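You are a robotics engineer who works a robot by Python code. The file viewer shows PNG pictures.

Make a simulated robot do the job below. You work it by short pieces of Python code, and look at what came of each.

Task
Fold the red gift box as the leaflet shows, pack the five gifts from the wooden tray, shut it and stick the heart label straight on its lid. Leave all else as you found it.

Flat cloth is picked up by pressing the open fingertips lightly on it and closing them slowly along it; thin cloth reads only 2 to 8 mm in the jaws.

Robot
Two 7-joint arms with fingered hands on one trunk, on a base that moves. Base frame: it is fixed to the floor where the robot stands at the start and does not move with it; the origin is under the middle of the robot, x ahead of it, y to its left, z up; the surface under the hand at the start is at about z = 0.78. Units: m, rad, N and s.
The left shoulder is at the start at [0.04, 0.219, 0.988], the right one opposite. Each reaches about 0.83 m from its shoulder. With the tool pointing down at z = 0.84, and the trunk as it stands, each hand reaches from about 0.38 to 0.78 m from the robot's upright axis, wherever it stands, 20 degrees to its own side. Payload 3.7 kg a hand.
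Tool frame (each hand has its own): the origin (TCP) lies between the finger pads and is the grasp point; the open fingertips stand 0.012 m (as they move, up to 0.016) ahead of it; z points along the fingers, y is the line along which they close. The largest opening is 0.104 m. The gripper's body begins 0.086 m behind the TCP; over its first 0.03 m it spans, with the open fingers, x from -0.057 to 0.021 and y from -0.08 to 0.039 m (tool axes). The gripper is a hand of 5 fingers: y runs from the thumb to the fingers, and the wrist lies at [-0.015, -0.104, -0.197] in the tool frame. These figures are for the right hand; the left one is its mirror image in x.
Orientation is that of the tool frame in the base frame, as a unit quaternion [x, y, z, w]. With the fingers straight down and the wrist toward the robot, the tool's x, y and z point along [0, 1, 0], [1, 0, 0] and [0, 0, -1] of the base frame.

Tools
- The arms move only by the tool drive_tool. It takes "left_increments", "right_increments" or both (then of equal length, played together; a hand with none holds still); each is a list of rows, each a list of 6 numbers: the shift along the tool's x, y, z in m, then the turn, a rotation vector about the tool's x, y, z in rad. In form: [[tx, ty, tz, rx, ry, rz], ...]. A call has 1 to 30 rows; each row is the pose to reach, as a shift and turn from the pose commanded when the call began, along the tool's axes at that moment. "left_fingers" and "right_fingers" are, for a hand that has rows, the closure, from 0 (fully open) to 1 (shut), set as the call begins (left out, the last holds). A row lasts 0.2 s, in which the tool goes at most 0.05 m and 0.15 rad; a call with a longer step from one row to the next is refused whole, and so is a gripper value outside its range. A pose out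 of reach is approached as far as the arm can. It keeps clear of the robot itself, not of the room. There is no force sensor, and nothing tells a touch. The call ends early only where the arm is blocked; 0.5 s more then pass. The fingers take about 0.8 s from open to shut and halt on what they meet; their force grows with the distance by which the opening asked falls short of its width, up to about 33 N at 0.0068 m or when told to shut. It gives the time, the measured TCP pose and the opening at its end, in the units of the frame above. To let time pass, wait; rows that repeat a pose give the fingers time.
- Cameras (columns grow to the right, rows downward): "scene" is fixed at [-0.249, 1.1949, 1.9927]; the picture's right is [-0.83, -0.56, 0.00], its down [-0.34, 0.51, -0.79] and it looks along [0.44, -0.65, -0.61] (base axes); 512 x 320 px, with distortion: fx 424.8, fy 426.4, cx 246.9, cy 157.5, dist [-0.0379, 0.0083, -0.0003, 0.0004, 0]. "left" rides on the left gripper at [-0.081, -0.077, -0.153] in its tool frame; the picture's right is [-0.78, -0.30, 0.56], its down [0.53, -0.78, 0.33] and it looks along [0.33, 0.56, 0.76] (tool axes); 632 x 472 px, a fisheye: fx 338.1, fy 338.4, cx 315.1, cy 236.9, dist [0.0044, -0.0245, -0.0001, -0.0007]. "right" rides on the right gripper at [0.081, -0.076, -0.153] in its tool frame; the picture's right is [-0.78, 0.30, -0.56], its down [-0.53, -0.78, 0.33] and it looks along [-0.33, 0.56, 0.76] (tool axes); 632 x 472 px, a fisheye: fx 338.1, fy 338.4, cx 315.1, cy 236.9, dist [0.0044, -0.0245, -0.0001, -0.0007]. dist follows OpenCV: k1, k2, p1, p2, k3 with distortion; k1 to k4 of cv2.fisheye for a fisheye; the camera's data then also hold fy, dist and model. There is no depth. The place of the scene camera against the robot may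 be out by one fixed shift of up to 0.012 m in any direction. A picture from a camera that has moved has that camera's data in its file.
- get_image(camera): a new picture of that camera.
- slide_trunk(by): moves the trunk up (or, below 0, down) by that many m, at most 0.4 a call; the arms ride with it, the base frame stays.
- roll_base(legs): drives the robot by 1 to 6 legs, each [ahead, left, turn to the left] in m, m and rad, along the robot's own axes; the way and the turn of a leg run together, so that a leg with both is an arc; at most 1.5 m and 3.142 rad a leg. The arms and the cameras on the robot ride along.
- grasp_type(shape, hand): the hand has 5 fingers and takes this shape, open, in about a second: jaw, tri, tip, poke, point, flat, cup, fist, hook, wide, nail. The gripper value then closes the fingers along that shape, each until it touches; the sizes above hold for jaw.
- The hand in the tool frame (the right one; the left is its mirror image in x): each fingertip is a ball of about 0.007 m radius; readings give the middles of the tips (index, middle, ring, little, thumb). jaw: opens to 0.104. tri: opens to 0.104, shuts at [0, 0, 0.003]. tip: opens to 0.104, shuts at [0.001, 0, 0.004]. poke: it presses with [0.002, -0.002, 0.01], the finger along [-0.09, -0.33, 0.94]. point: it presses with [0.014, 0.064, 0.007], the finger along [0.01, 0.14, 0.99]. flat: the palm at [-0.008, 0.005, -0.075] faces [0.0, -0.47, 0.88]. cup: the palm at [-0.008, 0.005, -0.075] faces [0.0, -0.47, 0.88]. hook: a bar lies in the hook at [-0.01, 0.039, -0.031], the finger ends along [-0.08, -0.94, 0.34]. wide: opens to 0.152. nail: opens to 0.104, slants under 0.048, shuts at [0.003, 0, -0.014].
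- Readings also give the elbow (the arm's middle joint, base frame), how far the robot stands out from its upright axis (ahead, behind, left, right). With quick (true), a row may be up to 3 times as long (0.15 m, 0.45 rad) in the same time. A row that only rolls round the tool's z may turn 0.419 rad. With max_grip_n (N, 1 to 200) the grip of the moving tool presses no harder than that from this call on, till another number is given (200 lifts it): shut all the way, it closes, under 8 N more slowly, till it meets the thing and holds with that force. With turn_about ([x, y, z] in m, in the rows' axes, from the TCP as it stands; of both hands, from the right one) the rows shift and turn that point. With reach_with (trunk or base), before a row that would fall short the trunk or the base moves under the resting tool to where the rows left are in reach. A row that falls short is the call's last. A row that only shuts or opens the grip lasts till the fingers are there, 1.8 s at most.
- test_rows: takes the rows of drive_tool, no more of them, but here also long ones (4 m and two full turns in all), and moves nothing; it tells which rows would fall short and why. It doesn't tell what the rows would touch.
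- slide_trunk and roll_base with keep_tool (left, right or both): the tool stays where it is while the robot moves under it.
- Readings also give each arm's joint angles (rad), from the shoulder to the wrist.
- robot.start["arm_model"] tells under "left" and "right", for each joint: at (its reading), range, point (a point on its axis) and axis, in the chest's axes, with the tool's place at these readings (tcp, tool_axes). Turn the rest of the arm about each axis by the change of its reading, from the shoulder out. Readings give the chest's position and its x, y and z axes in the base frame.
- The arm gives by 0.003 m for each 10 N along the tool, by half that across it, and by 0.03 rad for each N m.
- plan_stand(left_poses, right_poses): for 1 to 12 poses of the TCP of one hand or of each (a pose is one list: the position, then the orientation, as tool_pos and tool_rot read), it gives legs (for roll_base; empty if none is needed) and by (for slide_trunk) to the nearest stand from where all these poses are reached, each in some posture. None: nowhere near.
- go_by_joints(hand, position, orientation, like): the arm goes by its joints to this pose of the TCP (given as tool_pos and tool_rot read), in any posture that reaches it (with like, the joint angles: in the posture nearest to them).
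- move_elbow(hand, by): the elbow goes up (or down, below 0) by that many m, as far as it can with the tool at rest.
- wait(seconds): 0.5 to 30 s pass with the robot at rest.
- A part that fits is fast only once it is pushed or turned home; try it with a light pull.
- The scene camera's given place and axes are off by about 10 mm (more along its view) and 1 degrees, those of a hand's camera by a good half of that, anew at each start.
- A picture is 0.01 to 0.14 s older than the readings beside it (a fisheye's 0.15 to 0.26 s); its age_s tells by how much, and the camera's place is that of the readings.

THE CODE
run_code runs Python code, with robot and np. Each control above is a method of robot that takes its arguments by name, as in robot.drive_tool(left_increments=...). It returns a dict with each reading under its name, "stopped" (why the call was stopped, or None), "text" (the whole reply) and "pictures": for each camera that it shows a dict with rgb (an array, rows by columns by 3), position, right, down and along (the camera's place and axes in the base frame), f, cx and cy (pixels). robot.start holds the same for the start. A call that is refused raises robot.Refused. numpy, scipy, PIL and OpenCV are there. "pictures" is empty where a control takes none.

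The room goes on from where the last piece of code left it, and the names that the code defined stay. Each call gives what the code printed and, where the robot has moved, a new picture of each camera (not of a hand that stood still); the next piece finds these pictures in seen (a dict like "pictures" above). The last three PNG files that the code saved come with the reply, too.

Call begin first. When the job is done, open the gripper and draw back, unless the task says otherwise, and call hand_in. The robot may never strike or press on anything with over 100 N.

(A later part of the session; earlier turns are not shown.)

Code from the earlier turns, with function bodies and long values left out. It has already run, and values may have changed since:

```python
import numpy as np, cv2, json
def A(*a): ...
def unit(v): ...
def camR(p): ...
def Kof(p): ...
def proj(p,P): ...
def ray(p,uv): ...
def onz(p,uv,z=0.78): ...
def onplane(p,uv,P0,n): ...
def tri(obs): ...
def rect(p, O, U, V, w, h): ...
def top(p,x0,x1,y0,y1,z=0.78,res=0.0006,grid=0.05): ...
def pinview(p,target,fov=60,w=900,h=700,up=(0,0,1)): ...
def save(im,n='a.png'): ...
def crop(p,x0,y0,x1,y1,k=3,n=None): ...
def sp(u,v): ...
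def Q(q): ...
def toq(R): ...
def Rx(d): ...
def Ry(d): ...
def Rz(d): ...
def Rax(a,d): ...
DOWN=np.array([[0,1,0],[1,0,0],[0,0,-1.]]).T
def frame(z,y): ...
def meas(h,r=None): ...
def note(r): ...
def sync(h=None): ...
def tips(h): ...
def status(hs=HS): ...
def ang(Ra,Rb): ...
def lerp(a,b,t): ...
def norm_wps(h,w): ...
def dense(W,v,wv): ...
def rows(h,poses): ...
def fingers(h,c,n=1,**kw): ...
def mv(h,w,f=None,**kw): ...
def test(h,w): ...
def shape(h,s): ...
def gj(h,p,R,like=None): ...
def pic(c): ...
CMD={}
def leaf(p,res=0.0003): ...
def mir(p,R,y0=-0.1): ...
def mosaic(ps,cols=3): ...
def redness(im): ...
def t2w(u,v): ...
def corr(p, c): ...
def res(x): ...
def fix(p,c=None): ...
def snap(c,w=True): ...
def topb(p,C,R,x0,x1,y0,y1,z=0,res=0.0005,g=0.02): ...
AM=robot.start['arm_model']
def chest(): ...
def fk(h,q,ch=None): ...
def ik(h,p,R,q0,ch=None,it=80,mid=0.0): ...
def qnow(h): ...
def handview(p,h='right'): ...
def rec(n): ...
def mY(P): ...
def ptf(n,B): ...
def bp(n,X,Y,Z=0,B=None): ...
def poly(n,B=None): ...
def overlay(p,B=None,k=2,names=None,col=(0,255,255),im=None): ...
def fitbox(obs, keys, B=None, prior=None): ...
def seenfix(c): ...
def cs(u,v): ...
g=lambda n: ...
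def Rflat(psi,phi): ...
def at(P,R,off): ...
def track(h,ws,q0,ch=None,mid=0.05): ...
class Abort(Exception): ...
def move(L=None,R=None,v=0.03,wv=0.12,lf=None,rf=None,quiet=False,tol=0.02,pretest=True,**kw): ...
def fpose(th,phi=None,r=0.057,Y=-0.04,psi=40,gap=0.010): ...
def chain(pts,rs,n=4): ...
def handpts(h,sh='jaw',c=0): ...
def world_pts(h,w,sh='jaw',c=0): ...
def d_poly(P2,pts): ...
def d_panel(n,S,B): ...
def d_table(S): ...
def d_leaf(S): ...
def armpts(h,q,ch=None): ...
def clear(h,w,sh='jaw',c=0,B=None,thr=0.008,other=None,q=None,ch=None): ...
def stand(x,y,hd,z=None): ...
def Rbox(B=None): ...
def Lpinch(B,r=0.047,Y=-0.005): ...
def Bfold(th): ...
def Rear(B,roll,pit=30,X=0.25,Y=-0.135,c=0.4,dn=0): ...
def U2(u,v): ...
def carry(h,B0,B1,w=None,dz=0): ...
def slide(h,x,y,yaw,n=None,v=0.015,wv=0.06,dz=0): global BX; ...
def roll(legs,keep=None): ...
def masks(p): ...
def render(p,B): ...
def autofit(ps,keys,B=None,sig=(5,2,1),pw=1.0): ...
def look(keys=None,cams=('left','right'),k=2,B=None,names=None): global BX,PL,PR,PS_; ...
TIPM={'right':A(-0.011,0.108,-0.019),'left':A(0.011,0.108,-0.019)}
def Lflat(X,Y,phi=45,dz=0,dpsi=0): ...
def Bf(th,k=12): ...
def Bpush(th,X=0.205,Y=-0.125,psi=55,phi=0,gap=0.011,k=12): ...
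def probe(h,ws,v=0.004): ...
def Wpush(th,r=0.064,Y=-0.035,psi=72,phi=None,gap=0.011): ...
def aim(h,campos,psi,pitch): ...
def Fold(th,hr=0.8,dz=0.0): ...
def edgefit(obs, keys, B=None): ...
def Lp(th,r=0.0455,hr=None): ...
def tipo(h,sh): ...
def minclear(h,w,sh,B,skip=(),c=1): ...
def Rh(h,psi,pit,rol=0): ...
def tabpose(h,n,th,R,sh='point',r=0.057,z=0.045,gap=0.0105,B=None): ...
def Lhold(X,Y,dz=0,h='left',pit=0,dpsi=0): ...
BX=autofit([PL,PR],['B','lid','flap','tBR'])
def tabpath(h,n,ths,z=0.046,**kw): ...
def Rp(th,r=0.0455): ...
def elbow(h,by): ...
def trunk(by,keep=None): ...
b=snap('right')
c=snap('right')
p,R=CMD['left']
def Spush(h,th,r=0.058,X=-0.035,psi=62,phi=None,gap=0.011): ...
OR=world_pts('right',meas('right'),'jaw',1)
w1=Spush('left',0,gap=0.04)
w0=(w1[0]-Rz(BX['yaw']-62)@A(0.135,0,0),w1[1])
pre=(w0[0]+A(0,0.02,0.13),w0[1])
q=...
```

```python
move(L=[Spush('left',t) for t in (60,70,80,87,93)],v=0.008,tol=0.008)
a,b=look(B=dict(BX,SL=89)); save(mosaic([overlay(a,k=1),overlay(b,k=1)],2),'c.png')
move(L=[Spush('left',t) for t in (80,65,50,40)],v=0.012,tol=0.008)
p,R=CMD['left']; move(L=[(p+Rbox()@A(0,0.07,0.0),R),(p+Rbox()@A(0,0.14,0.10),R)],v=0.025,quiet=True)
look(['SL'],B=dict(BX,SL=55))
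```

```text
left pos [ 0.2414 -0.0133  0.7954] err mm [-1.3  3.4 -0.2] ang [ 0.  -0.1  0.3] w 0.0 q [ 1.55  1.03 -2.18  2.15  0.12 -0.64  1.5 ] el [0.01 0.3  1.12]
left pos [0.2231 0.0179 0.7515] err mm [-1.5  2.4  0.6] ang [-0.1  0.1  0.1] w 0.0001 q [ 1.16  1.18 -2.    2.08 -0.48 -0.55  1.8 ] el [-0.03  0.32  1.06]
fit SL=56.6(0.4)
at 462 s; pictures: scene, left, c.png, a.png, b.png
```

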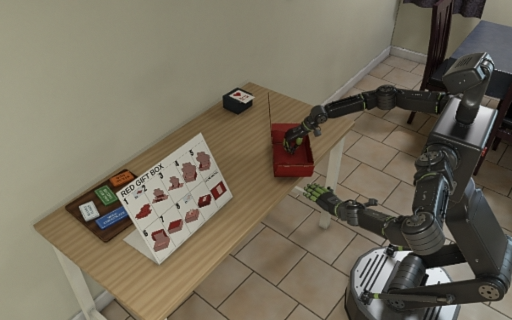

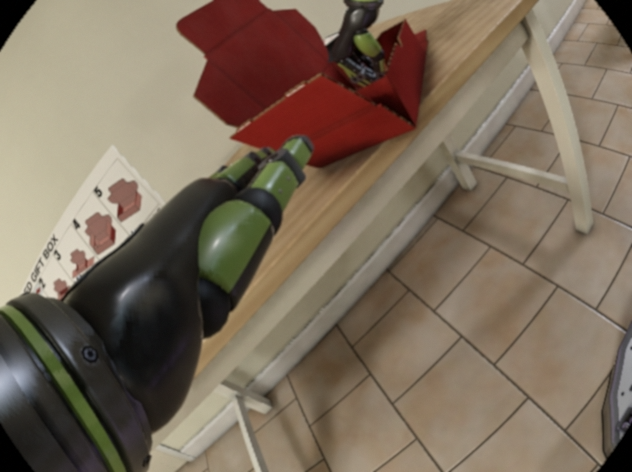

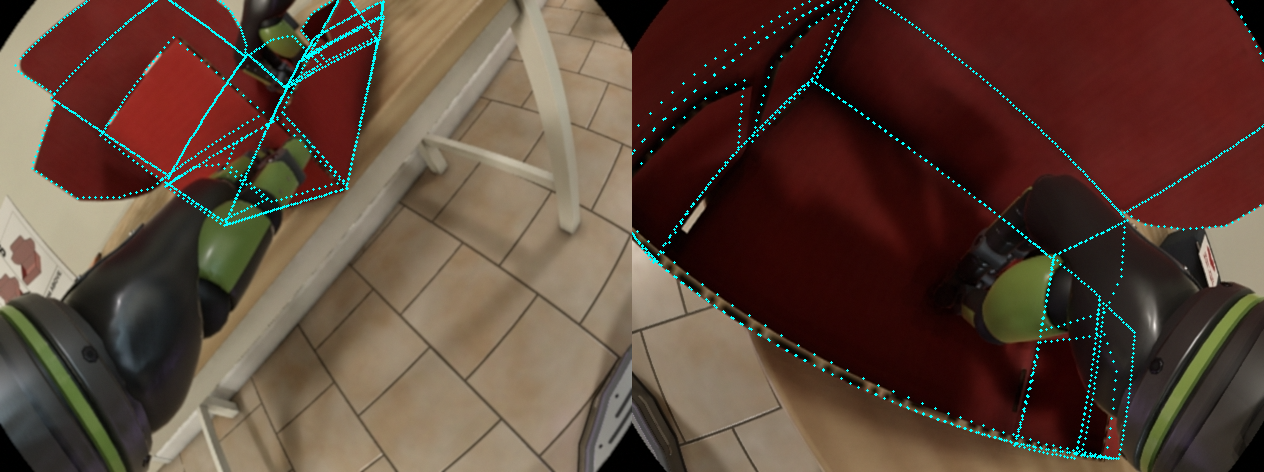

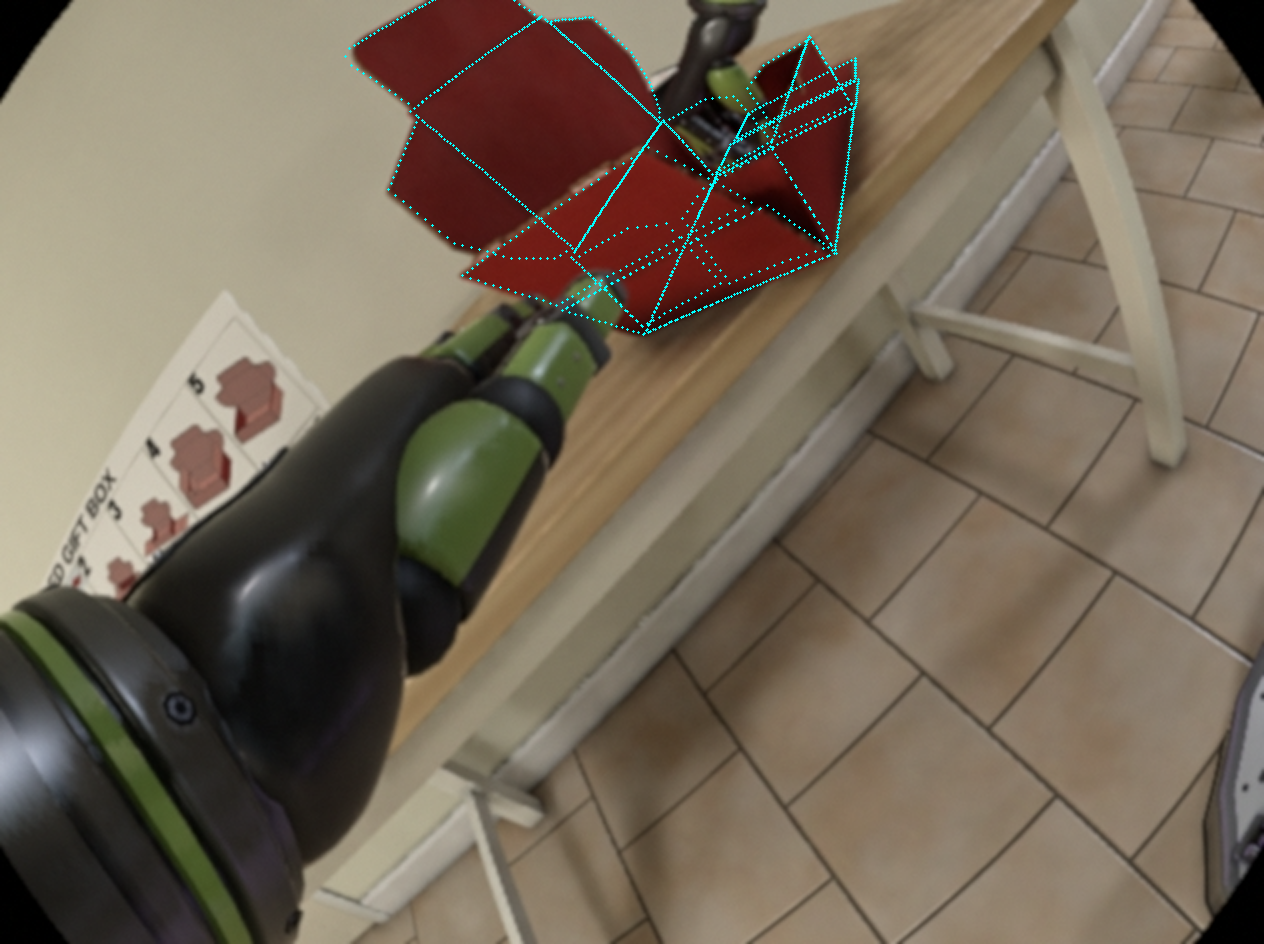

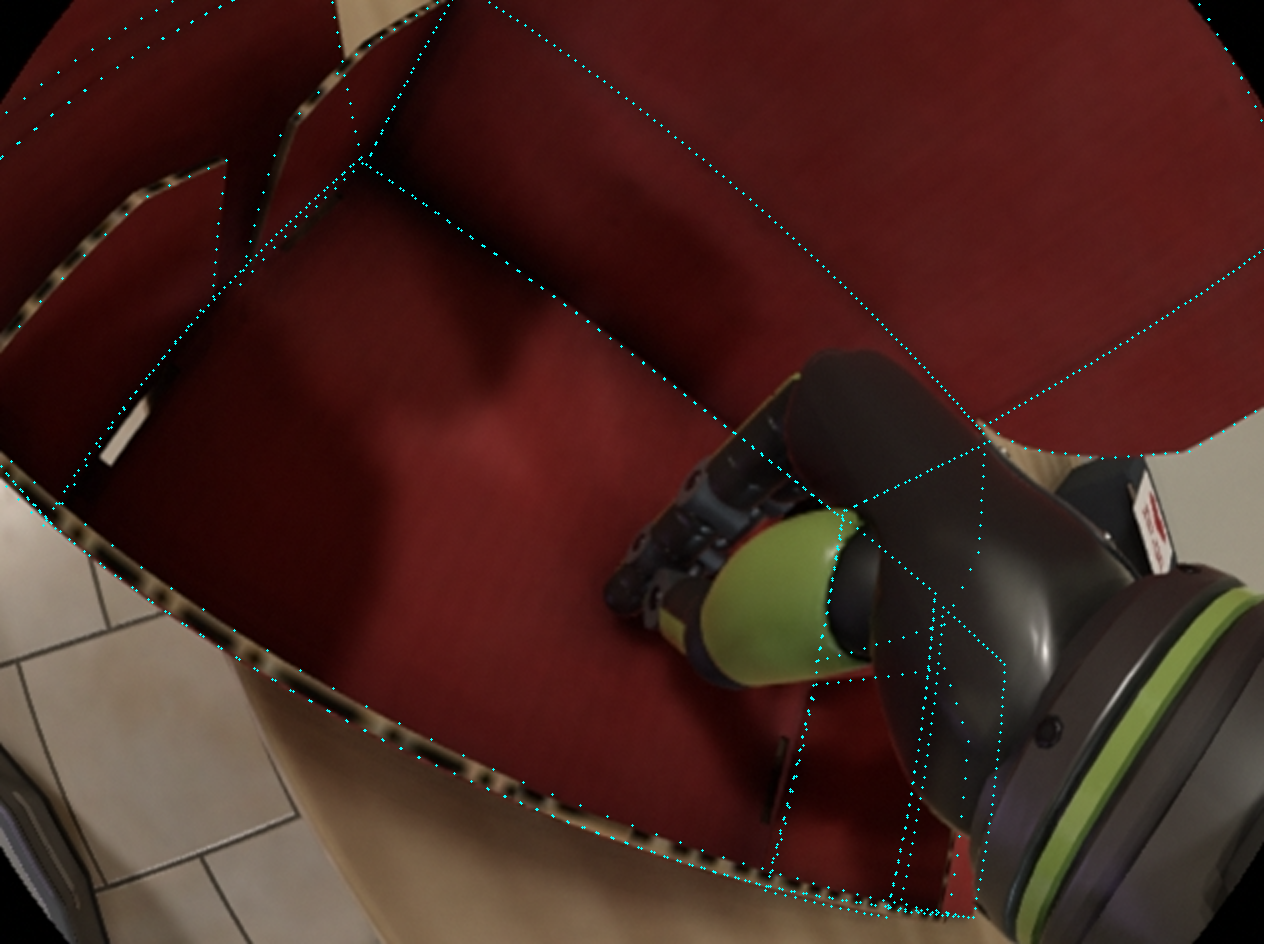

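```python
import inspect
print(BX); status()
ps=look(None,cams=('left','right','scene'))
```

```text
{'x': 0.4401634210083072, 'y': -0.1391277649442837, 'z': 0.779, 'yaw': 34.81226790669228, 'F': 87, 'roll': 0, 'pitch': 0, 'B': 86.60549474772353, 'lid': -3.2974197594640735, 'flap': -4.796578099723904, 'tBR': 95, 'tFR': 93, 'tBL': 92, 'tFL': 89, 'SL': 56.56100060581458}
left pos [0.144  0.1326 0.8526] err mm [-0.7  2.1  1.7] ang [0.1 0.  0.2] w 0.0001 q [ 1.01  1.82 -1.67  2.32 -0.41 -0.1   1.67] el [-0.21  0.34  1.16]
right pos [ 0.4486 -0.1676  0.7951] err mm [-0.5  1.9  7.3] ang [ 0.2 -0.6  0.1] w 0.0 q [ 1.36  0.11 -1.69  0.84  1.37 -0.68  0.23] el [ 0.15 -0.42  1.07]
at 462 s; pictures: scene, a.png, b.png, c.png
```

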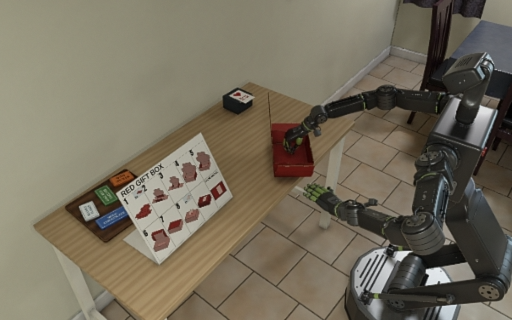

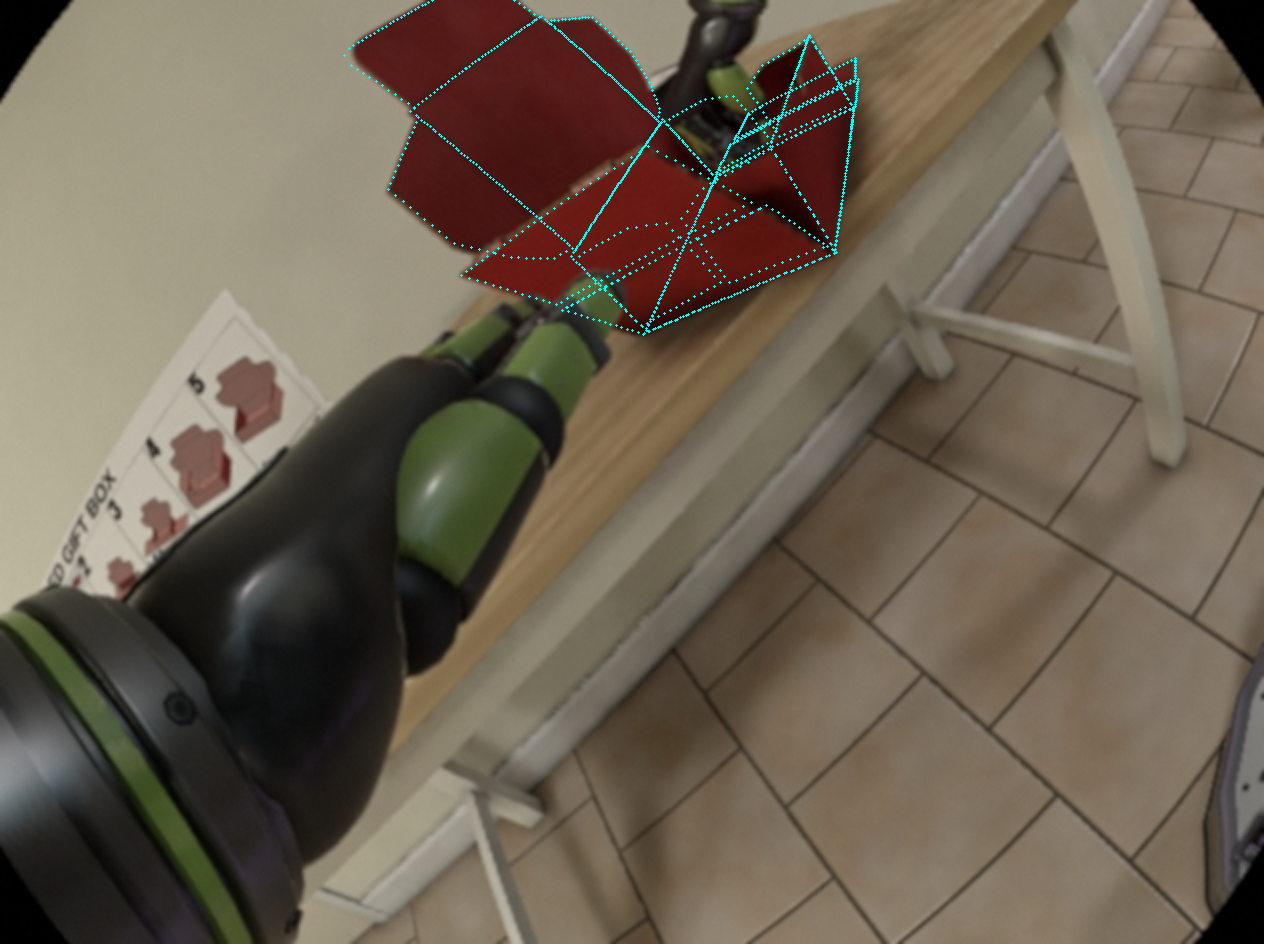

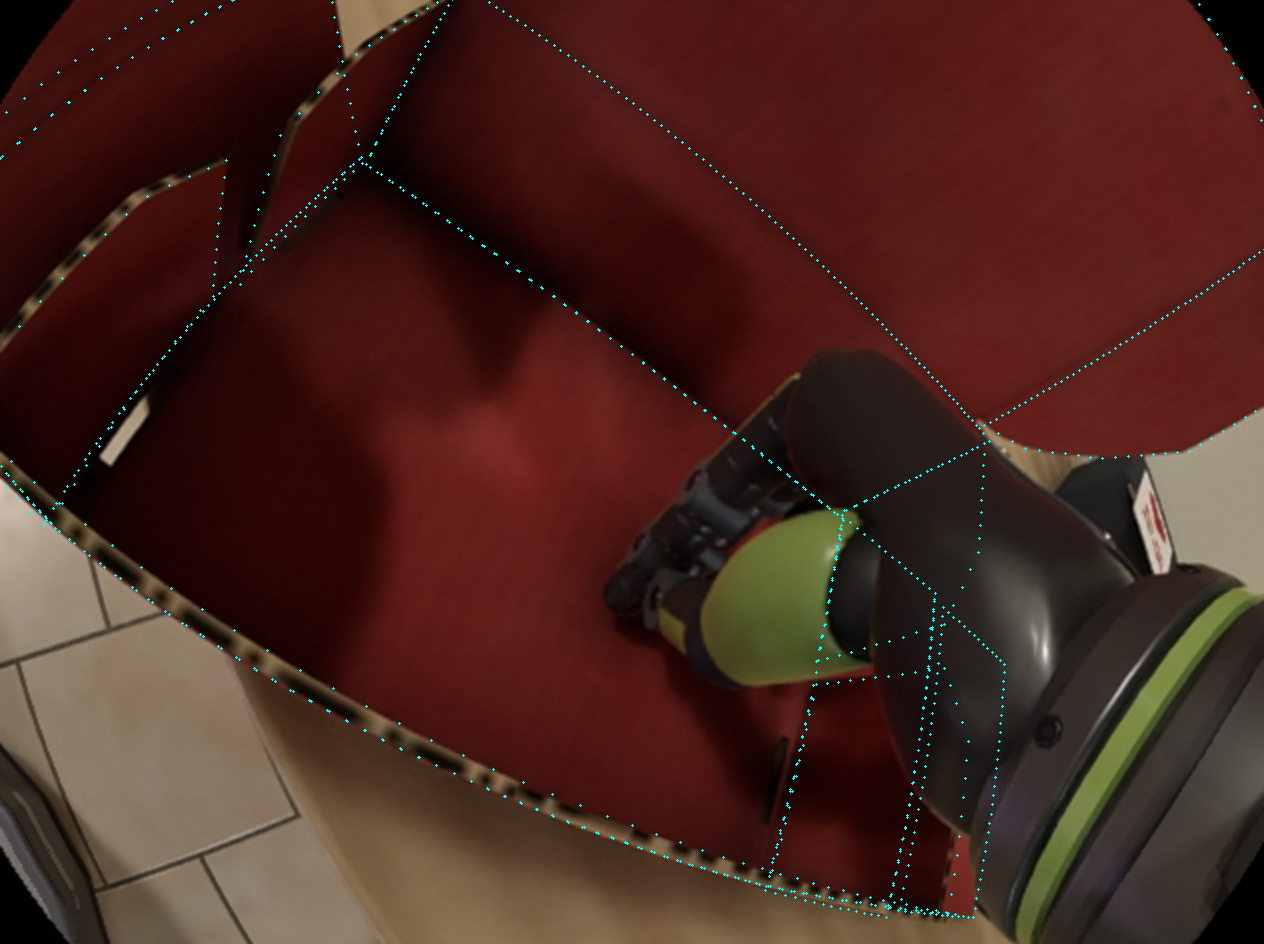

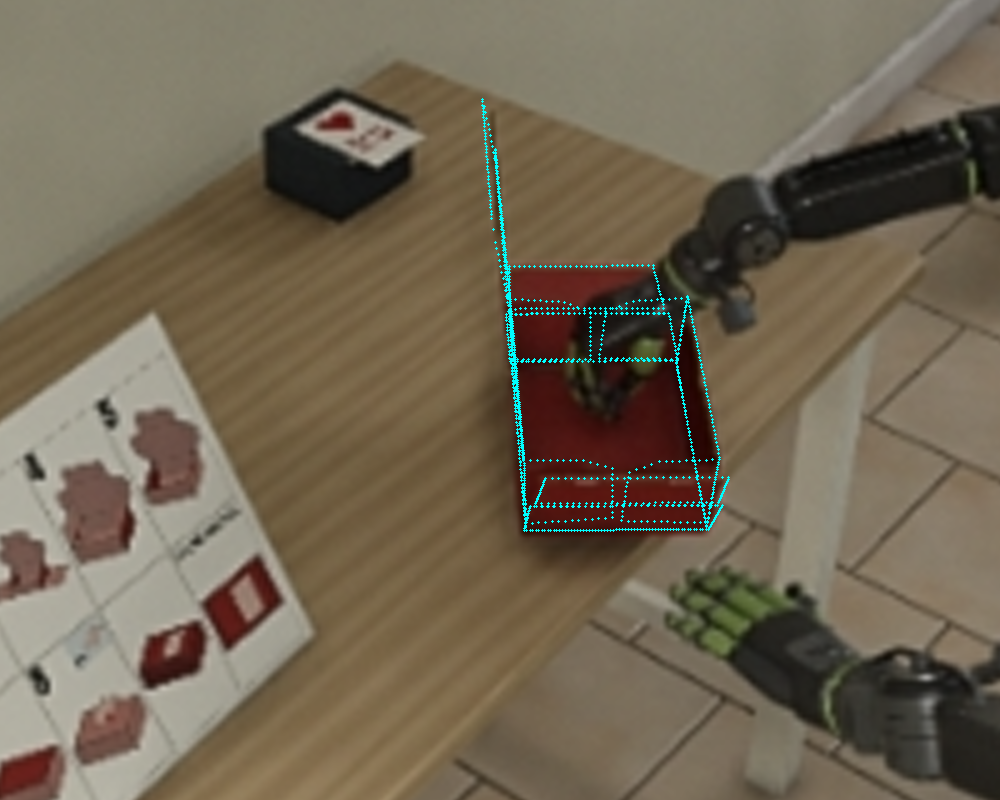

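```python
mv('right',[Lhold(-0.01,-0.03,0.02)],v=0.01,quiet=True)
mv('right',[Lhold(-0.01,-0.03,0.10)],v=0.025)
w=Rp(87); print(w)
up=(w[0]+A(0,0,0.07),w[1])
print(clear('right',up,'jaw',0.55,thr=0.015)); print(clear('right',w,'jaw',0.55,thr=0.015))
print(test('right',[up,w]))
B1=dict(BX,x=0.44,y=-0.16,yaw=-38)
ws=[carry('right',BX,{k:BX[k]+(B1[k]-BX[k])*t for k in BX},w=w) for t in (0.25,0.5,0.75,1)]
print(test('right',[up,w]+ws))
```

```text
right pos [ 0.4469 -0.169   0.8934] err mm [-2.2  0.5 -0.4] ang [0.  0.  0.2] w 0.0 q [ 1.52  0.17 -1.63  0.99  1.4  -0.85  0.28] el [ 0.16 -0.44  1.12]
(array([ 0.3728, -0.186 ,  0.8244]), array([[-0.6796,  0.7326,  0.0384],
       [ 0.7336,  0.6787,  0.0356],
       [ 0.    ,  0.0523, -0.9986]]))


every row is in reach
right fingertips at the last pose, as now bent (base frame): [[0.368, -0.185, 0.823], [0.385, -0.187, 0.819], [0.392, -0.203, 0.824], [0.405, -0.213, 0.837], [0.378, -0.187, 0.826]]
every row is in reach
right fingertips at the last pose, as now bent (base frame): [[0.373, -0.104, 0.824], [0.376, -0.122, 0.819], [0.363, -0.133, 0.824], [0.357, -0.148, 0.837], [0.374, -0.115, 0.826]]
at 464 s; pictures: scene, right
```

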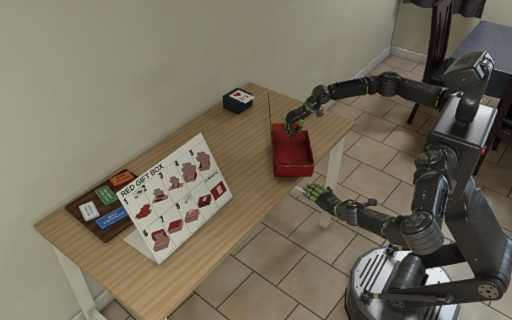

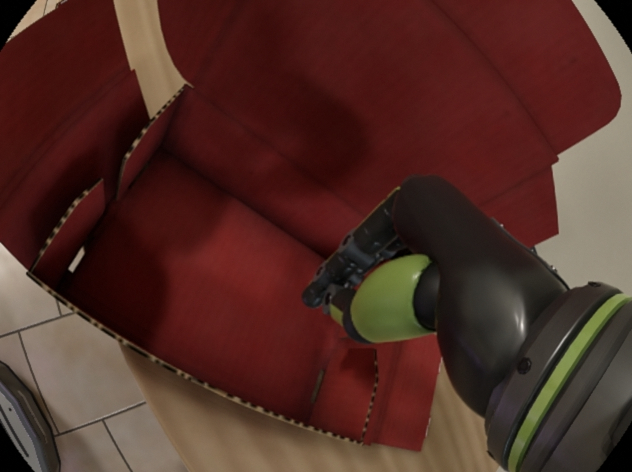

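```python
mv('right',[up],f=0.55,v=0.025,quiet=True)
mv('right',[w],v=0.015)
fingers('right',1,n=3,max_grip_n=20)
slide('right',0.455,-0.15,0)
ps=look(['x','y','yaw'],cams=('left','right'))
```

```text
right pos [ 0.3728 -0.1841  0.8262] err mm [0.  1.9 1.8] ang [ 0.2  0.1 -0.2] w 0.045 q [ 1.4   0.4  -1.7   1.41  1.15 -0.7   0.46] el [ 0.14 -0.51  1.08]
right pos [ 0.3727 -0.1839  0.8262] err mm [-0.1  2.1  1.8] ang [ 0.2  0.1 -0.2] w 0.0 q [ 1.4   0.4  -1.7   1.41  1.15 -0.7   0.46] el [ 0.14 -0.51  1.08]
right pos [ 0.3721 -0.1492  0.8253] err mm [-0.8  0.8  0.9] ang [0.2 0.  0.1] w 0.0 q [ 1.37  0.19 -1.67  1.41  0.71 -1.14  1.31] el [ 0.15 -0.45  1.07]
fit x=0.4500 y=-0.1469 yaw=3.2(0.1)
at 473 s; pictures: scene, right, a.png, b.png
```

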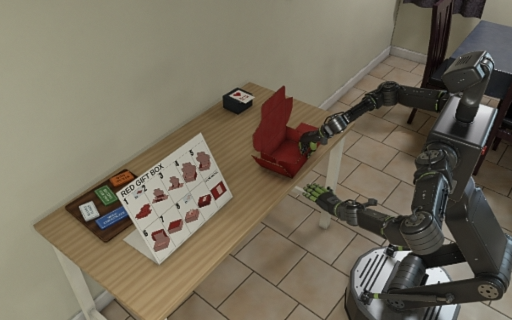

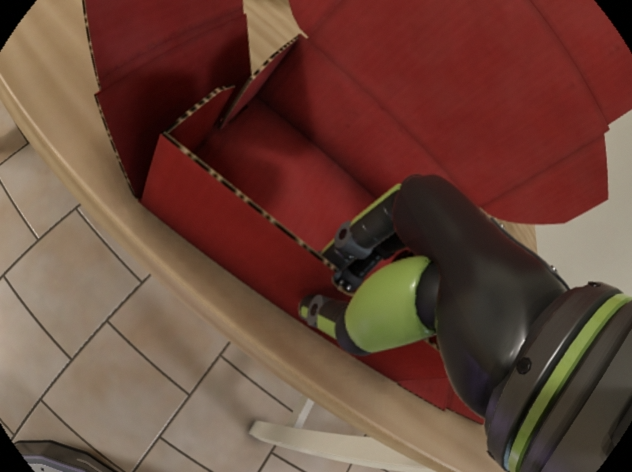

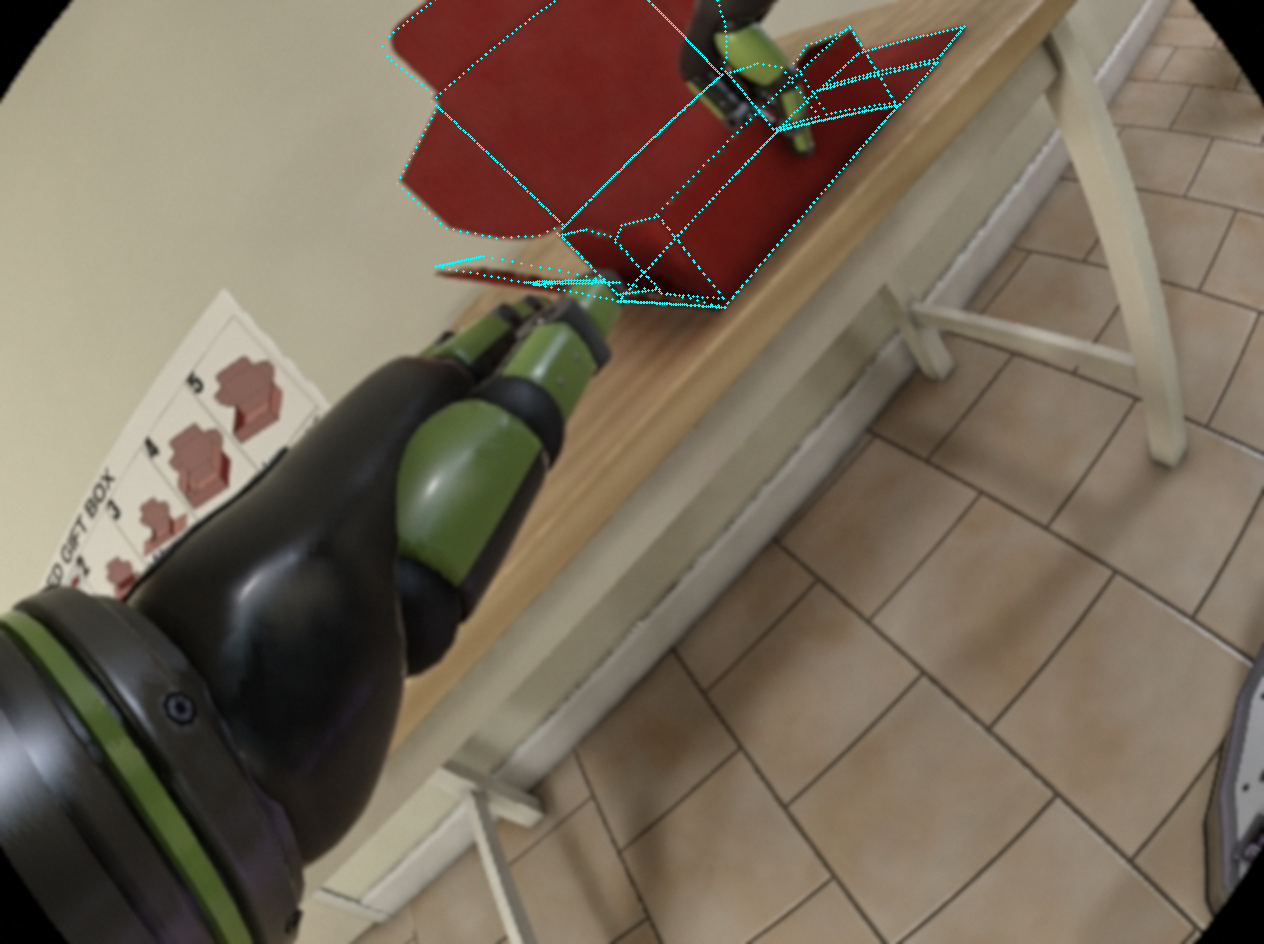

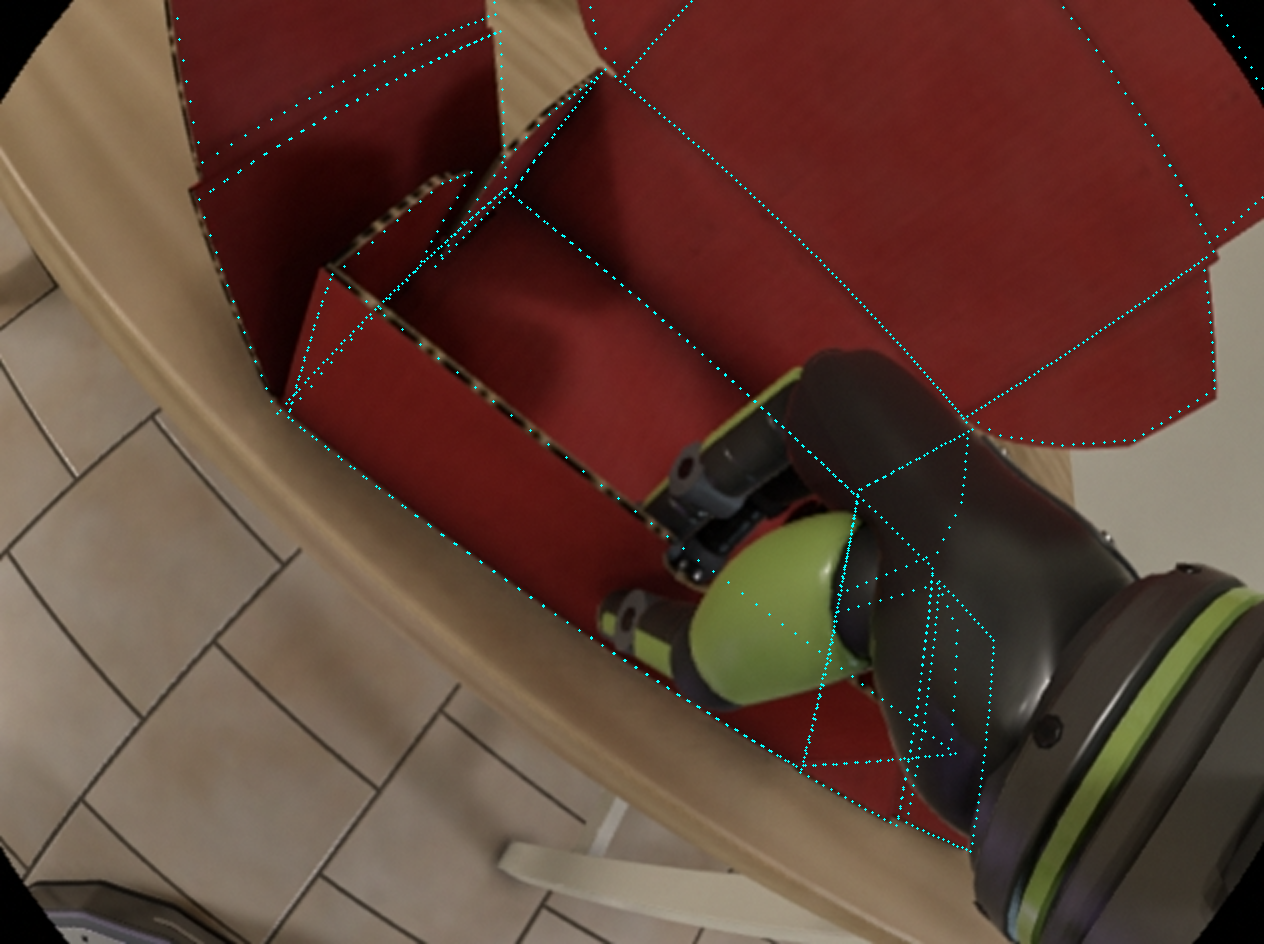

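```python
print(AM['right']['range'])
elbow('right',0.08)
slide('right',0.442,-0.16,-38)
ps=look(['x','y','yaw','SL'],cams=('left','right'))
```

```text
[[-1.15192, 2.96706], [-0.40143, 2.56563], [-2.56563, 2.56563], [0.03491, 2.51327], [-2.86234, 2.86234], [-2.00713, 2.00713], [-3.00197, 3.00197]]
right pos [ 0.3724 -0.1492  0.825 ] err mm [-0.5  0.8  0.6] ang [ 0.2  0.  -0. ] w 0.0 q [ 1.62  0.11 -2.06  1.4   0.9  -0.92  1.56] el [ 0.16 -0.42  1.15]
right pos [ 0.3811 -0.1102  0.8257] err mm [-0.9  1.3  1.3] ang [ 0.1  0.3 -0.1] w 0.0 q [ 1.35 -0.23 -1.68  0.87  0.76 -1.52  1.8 ] el [ 0.13 -0.32  1.07]
fit x=0.4407 y=-0.1616 yaw=-38.7(0.1) SL=52.4(0.4)
at 479 s; pictures: scene, right, a.png, b.png
```

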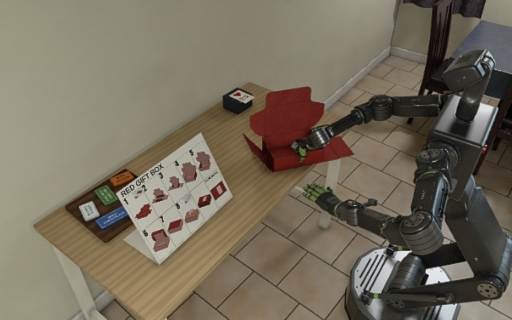

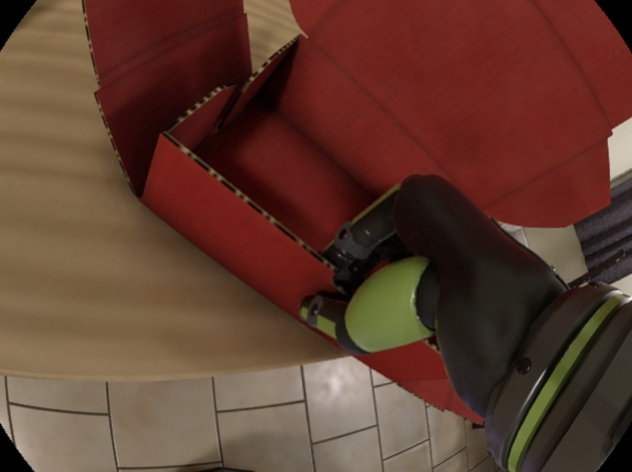

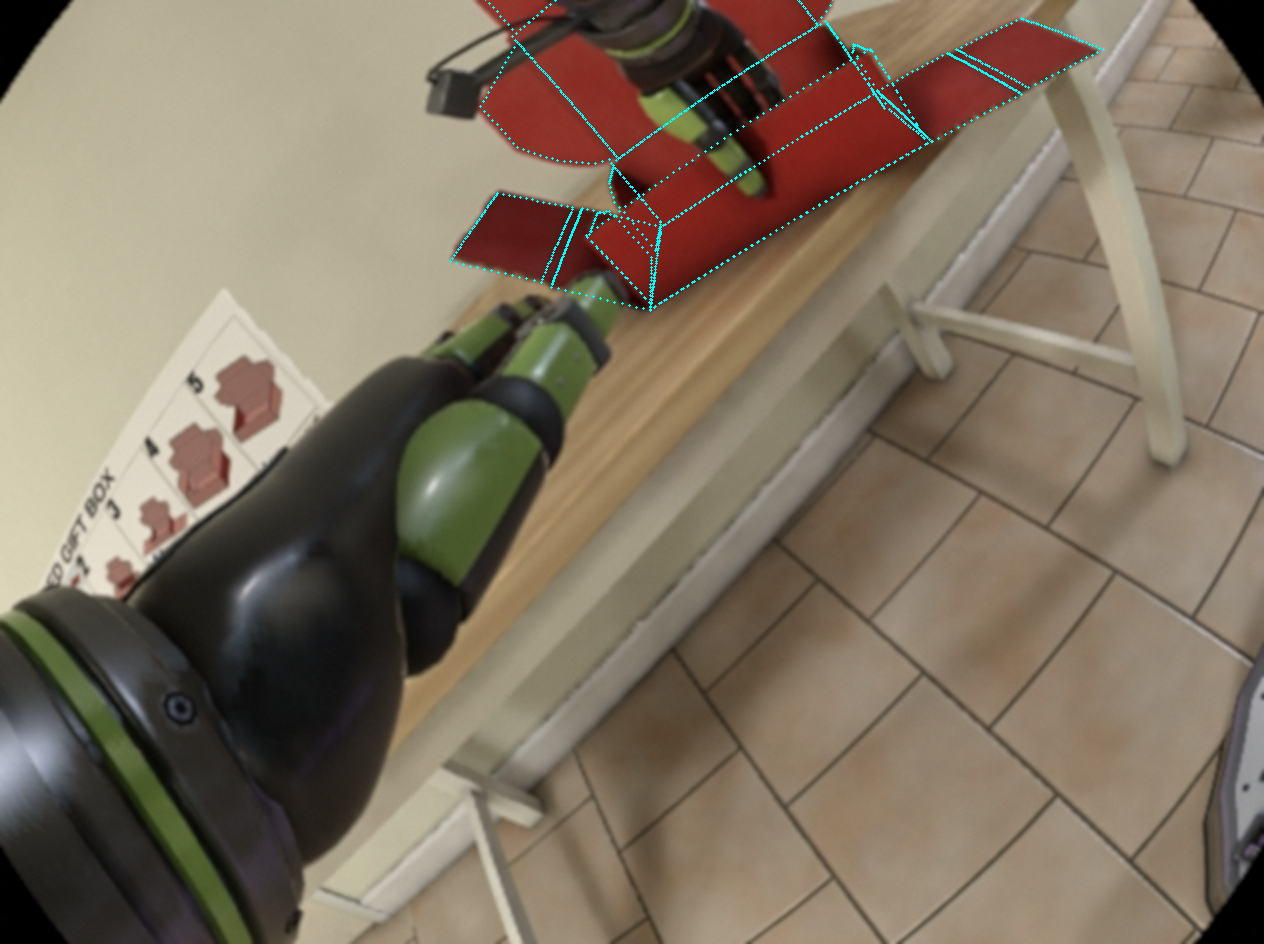

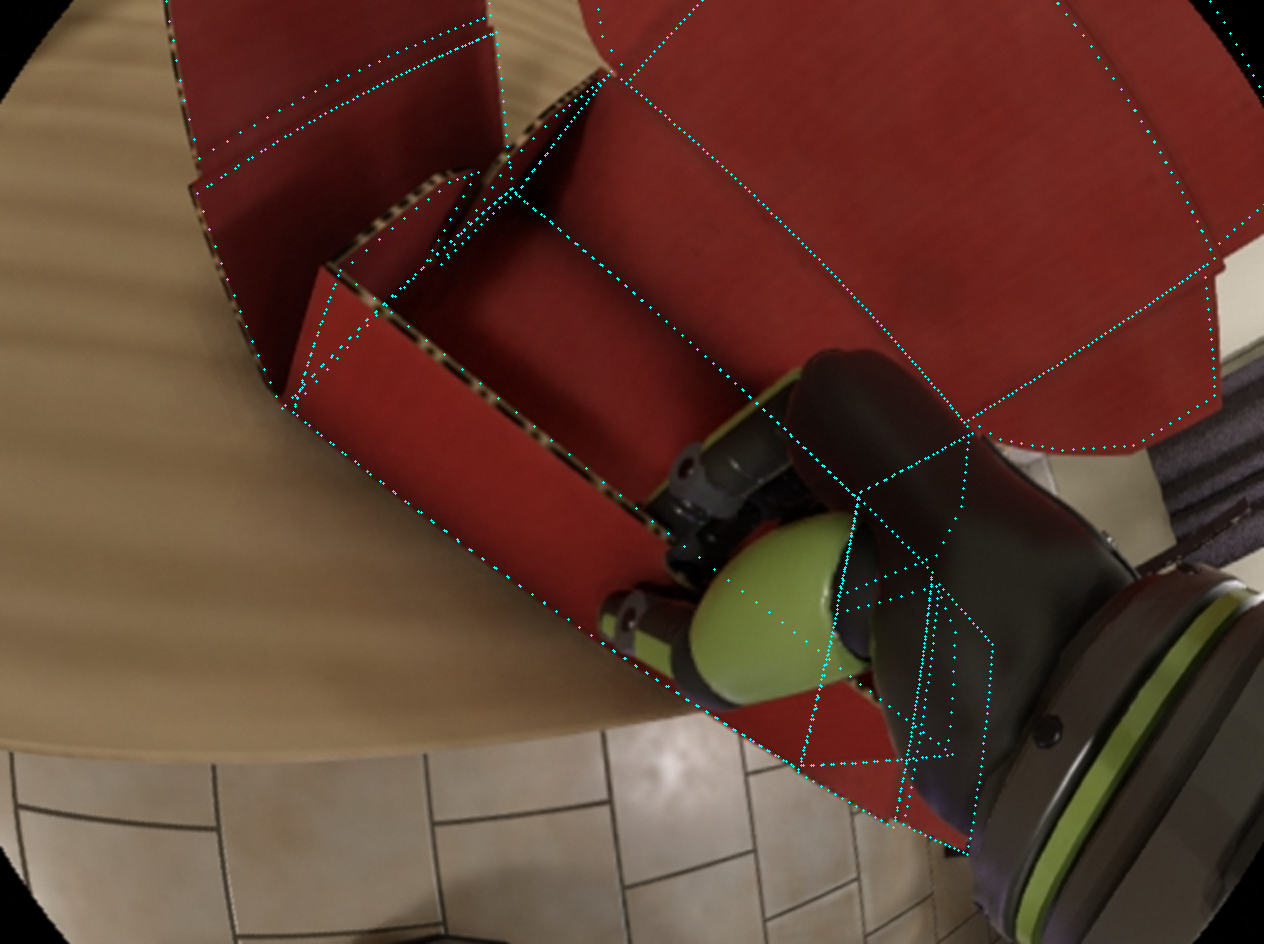

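```python
fingers('right',0.55,n=3,quiet=True)
p,R=CMD['right']
mv('right',[(p+A(0,0,0.09),R)],v=0.02,quiet=True)
mv('right',[(A(0.30,-0.25,0.98),Rz(0)@Ry(-10)@DOWN)],v=0.03)
p,R=CMD['left']
mv('left',[(p+A(0.03,0,0.12),R)],v=0.03)
roll([[0,0.075,0]])
status()
for th in (0,30,60,90):
    w=Spush('right',th); q,e=ik('right',w[0],w[1],qnow('right'),mid=0.05)
    print(th,np.round(w[0],3),np.round(q,2),round(e,4),clear('right',w,'flat',B=dict(BX,SR=th),q=q))
w=Lhold(-0.01,0.03,-0.006); q,e=ik('left',w[0],w[1],qnow('left'),mid=0.05); print(np.round(q,2),e,clear('left',w,'jaw',1,q=q))
```

```text
right pos [ 0.2988 -0.25    0.9796] err mm [-1.2  0.  -0.4] ang [-0.1 -0.1 -0.2] w 0.0467 q [ 1.59  0.55 -1.55  2.05  0.78 -1.54  1.51] el [ 0.12 -0.56  1.15]
left pos [0.1748 0.1323 0.9718] err mm [0.1 1.8 0.9] ang [0.  0.2 0.1] w 0.0001 q [ 0.41  2.06 -0.82  2.36 -0.01  0.    1.67] el [-0.2   0.32  1.27]
robot [-0.1987, -0.1118, 0.004] None []
left pos [0.1737 0.2072 0.9719] err mm [0. 0. 0.] ang [0. 0. 0.] w 0.0001 q [ 0.41  2.06 -0.81  2.36 -0.01 -0.    1.67] el [-0.21  0.39  1.27]
right pos [ 0.2994 -0.1738  0.9795] err mm [0. 0. 0.] ang [0. 0. 0.] w 0.0467 q [ 1.6   0.55 -1.55  2.05  0.78 -1.54  1.51] el [ 0.12 -0.48  1.15]
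0 [ 0.218 -0.303  0.701] [ 0.6   1.06 -1.58  1.9  -0.89 -0.63  1.98] 0.0 i-SR:0 i-TR:-2 i-IR:-4 m-SR:-4 m-TR:-7 m-IR:-10 r-SR:3 r-TR:1 r-IR:-10 l-IR:-8 palm-IR:-8
30 [ 0.214 -0.304  0.739] [ 0.73  1.14 -1.61  2.06 -0.52 -0.63  1.7 ] 0.0 i-SR:5 i-TR:8 m-SR:2 m-TR:4 m-IR:5
60 [ 0.22  -0.292  0.772] [ 0.89  1.14 -1.63  2.16 -0.14 -0.69  1.43] 0.0 i-SR:3 m-SR:2
90 [ 0.234 -0.273  0.794] [ 1.02  1.06 -1.62  2.17  0.18 -0.8   1.25] 0.0 i-tFR:6 i-SR:1 m-tFR:8 m-SR:2
[-1.13  2.55  0.8   1.32  1.4  -0.26  0.78] 0.3566251989938673 i-base:-5 i-TABLE:-3 m-base:-5 m-TABLE:-3 r-base:-2 r-TABLE:0 t-base:-2 t-TABLE:0
at 488 s; pictures: scene, right, left
```

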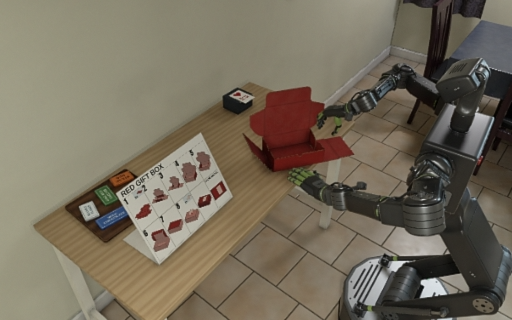

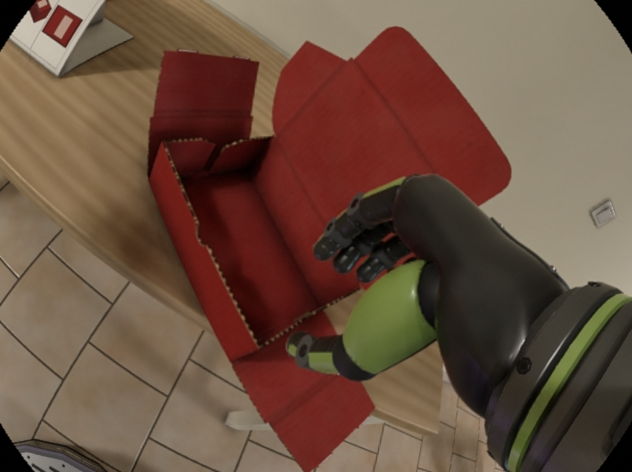

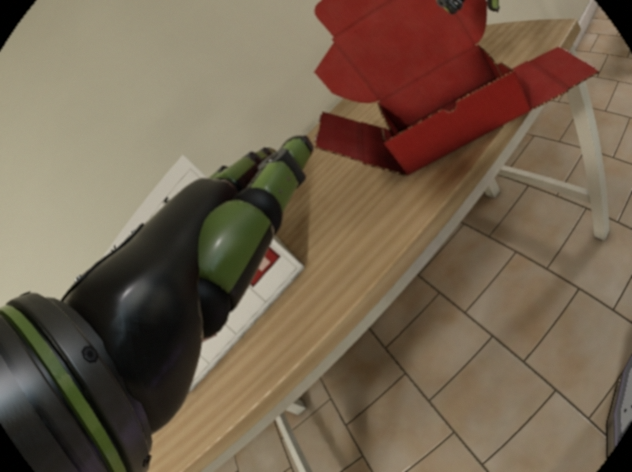

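```python
ps=look(['x','y','yaw','F','B','SL'],cams=('left','right'))
w1=Spush('right',0,gap=0.04); fd=Rz(BX['yaw']+62)@A(1,0,0); w0=(w1[0]-0.135*fd,w1[1]); pre=(w0[0]+A(0,0,0.15),w0[1])
print(fd,w0[0])
for w in (pre,w0,w1):
    q,e=ik('right',w[0],w[1],qnow('right'),mid=0.05); print(np.round(q,2),round(e,4),clear('right',w,'flat',q=q,thr=0.015))
print(test('right',[(A(0.2,-0.33,0.95),Rz(15)@Ry(-15)@DOWN),pre,w0,w1]))
```

```text
fit x=0.4449 y=-0.1578 yaw=-38.7(0.1) F=93.1(4.5) B=90.6(0.3) SL=53.5(0.5)
[0.9187 0.395  0.    ] [ 0.0978 -0.3529  0.6715]
[ 0.73  1.6  -1.85  2.46 -1.05 -0.7   2.04] 0.0 
[ 0.45  1.21 -1.8   1.96 -1.33 -0.86  2.3 ] 0.0 
[ 0.56  0.99 -1.57  1.79 -0.97 -0.62  2.05] 0.0 m-IR:14 palm-IR:10
right hand would fall short: row 1, 2, 3 (row 1: joint 4 at its end (1 is at the shoulder); short by 0.009 m and 0.017 rad; another posture of the arm reaches the last pose; with reach_with the robot looks for a place from which the rows are in reach)
right fingertips at the last pose, as now bent (base frame): [[0.246, -0.283, 0.682], [0.253, -0.298, 0.682], [0.259, -0.314, 0.686], [0.261, -0.33, 0.698], [0.198, -0.31, 0.654]]
at 488 s; pictures: scene, a.png, b.png
```

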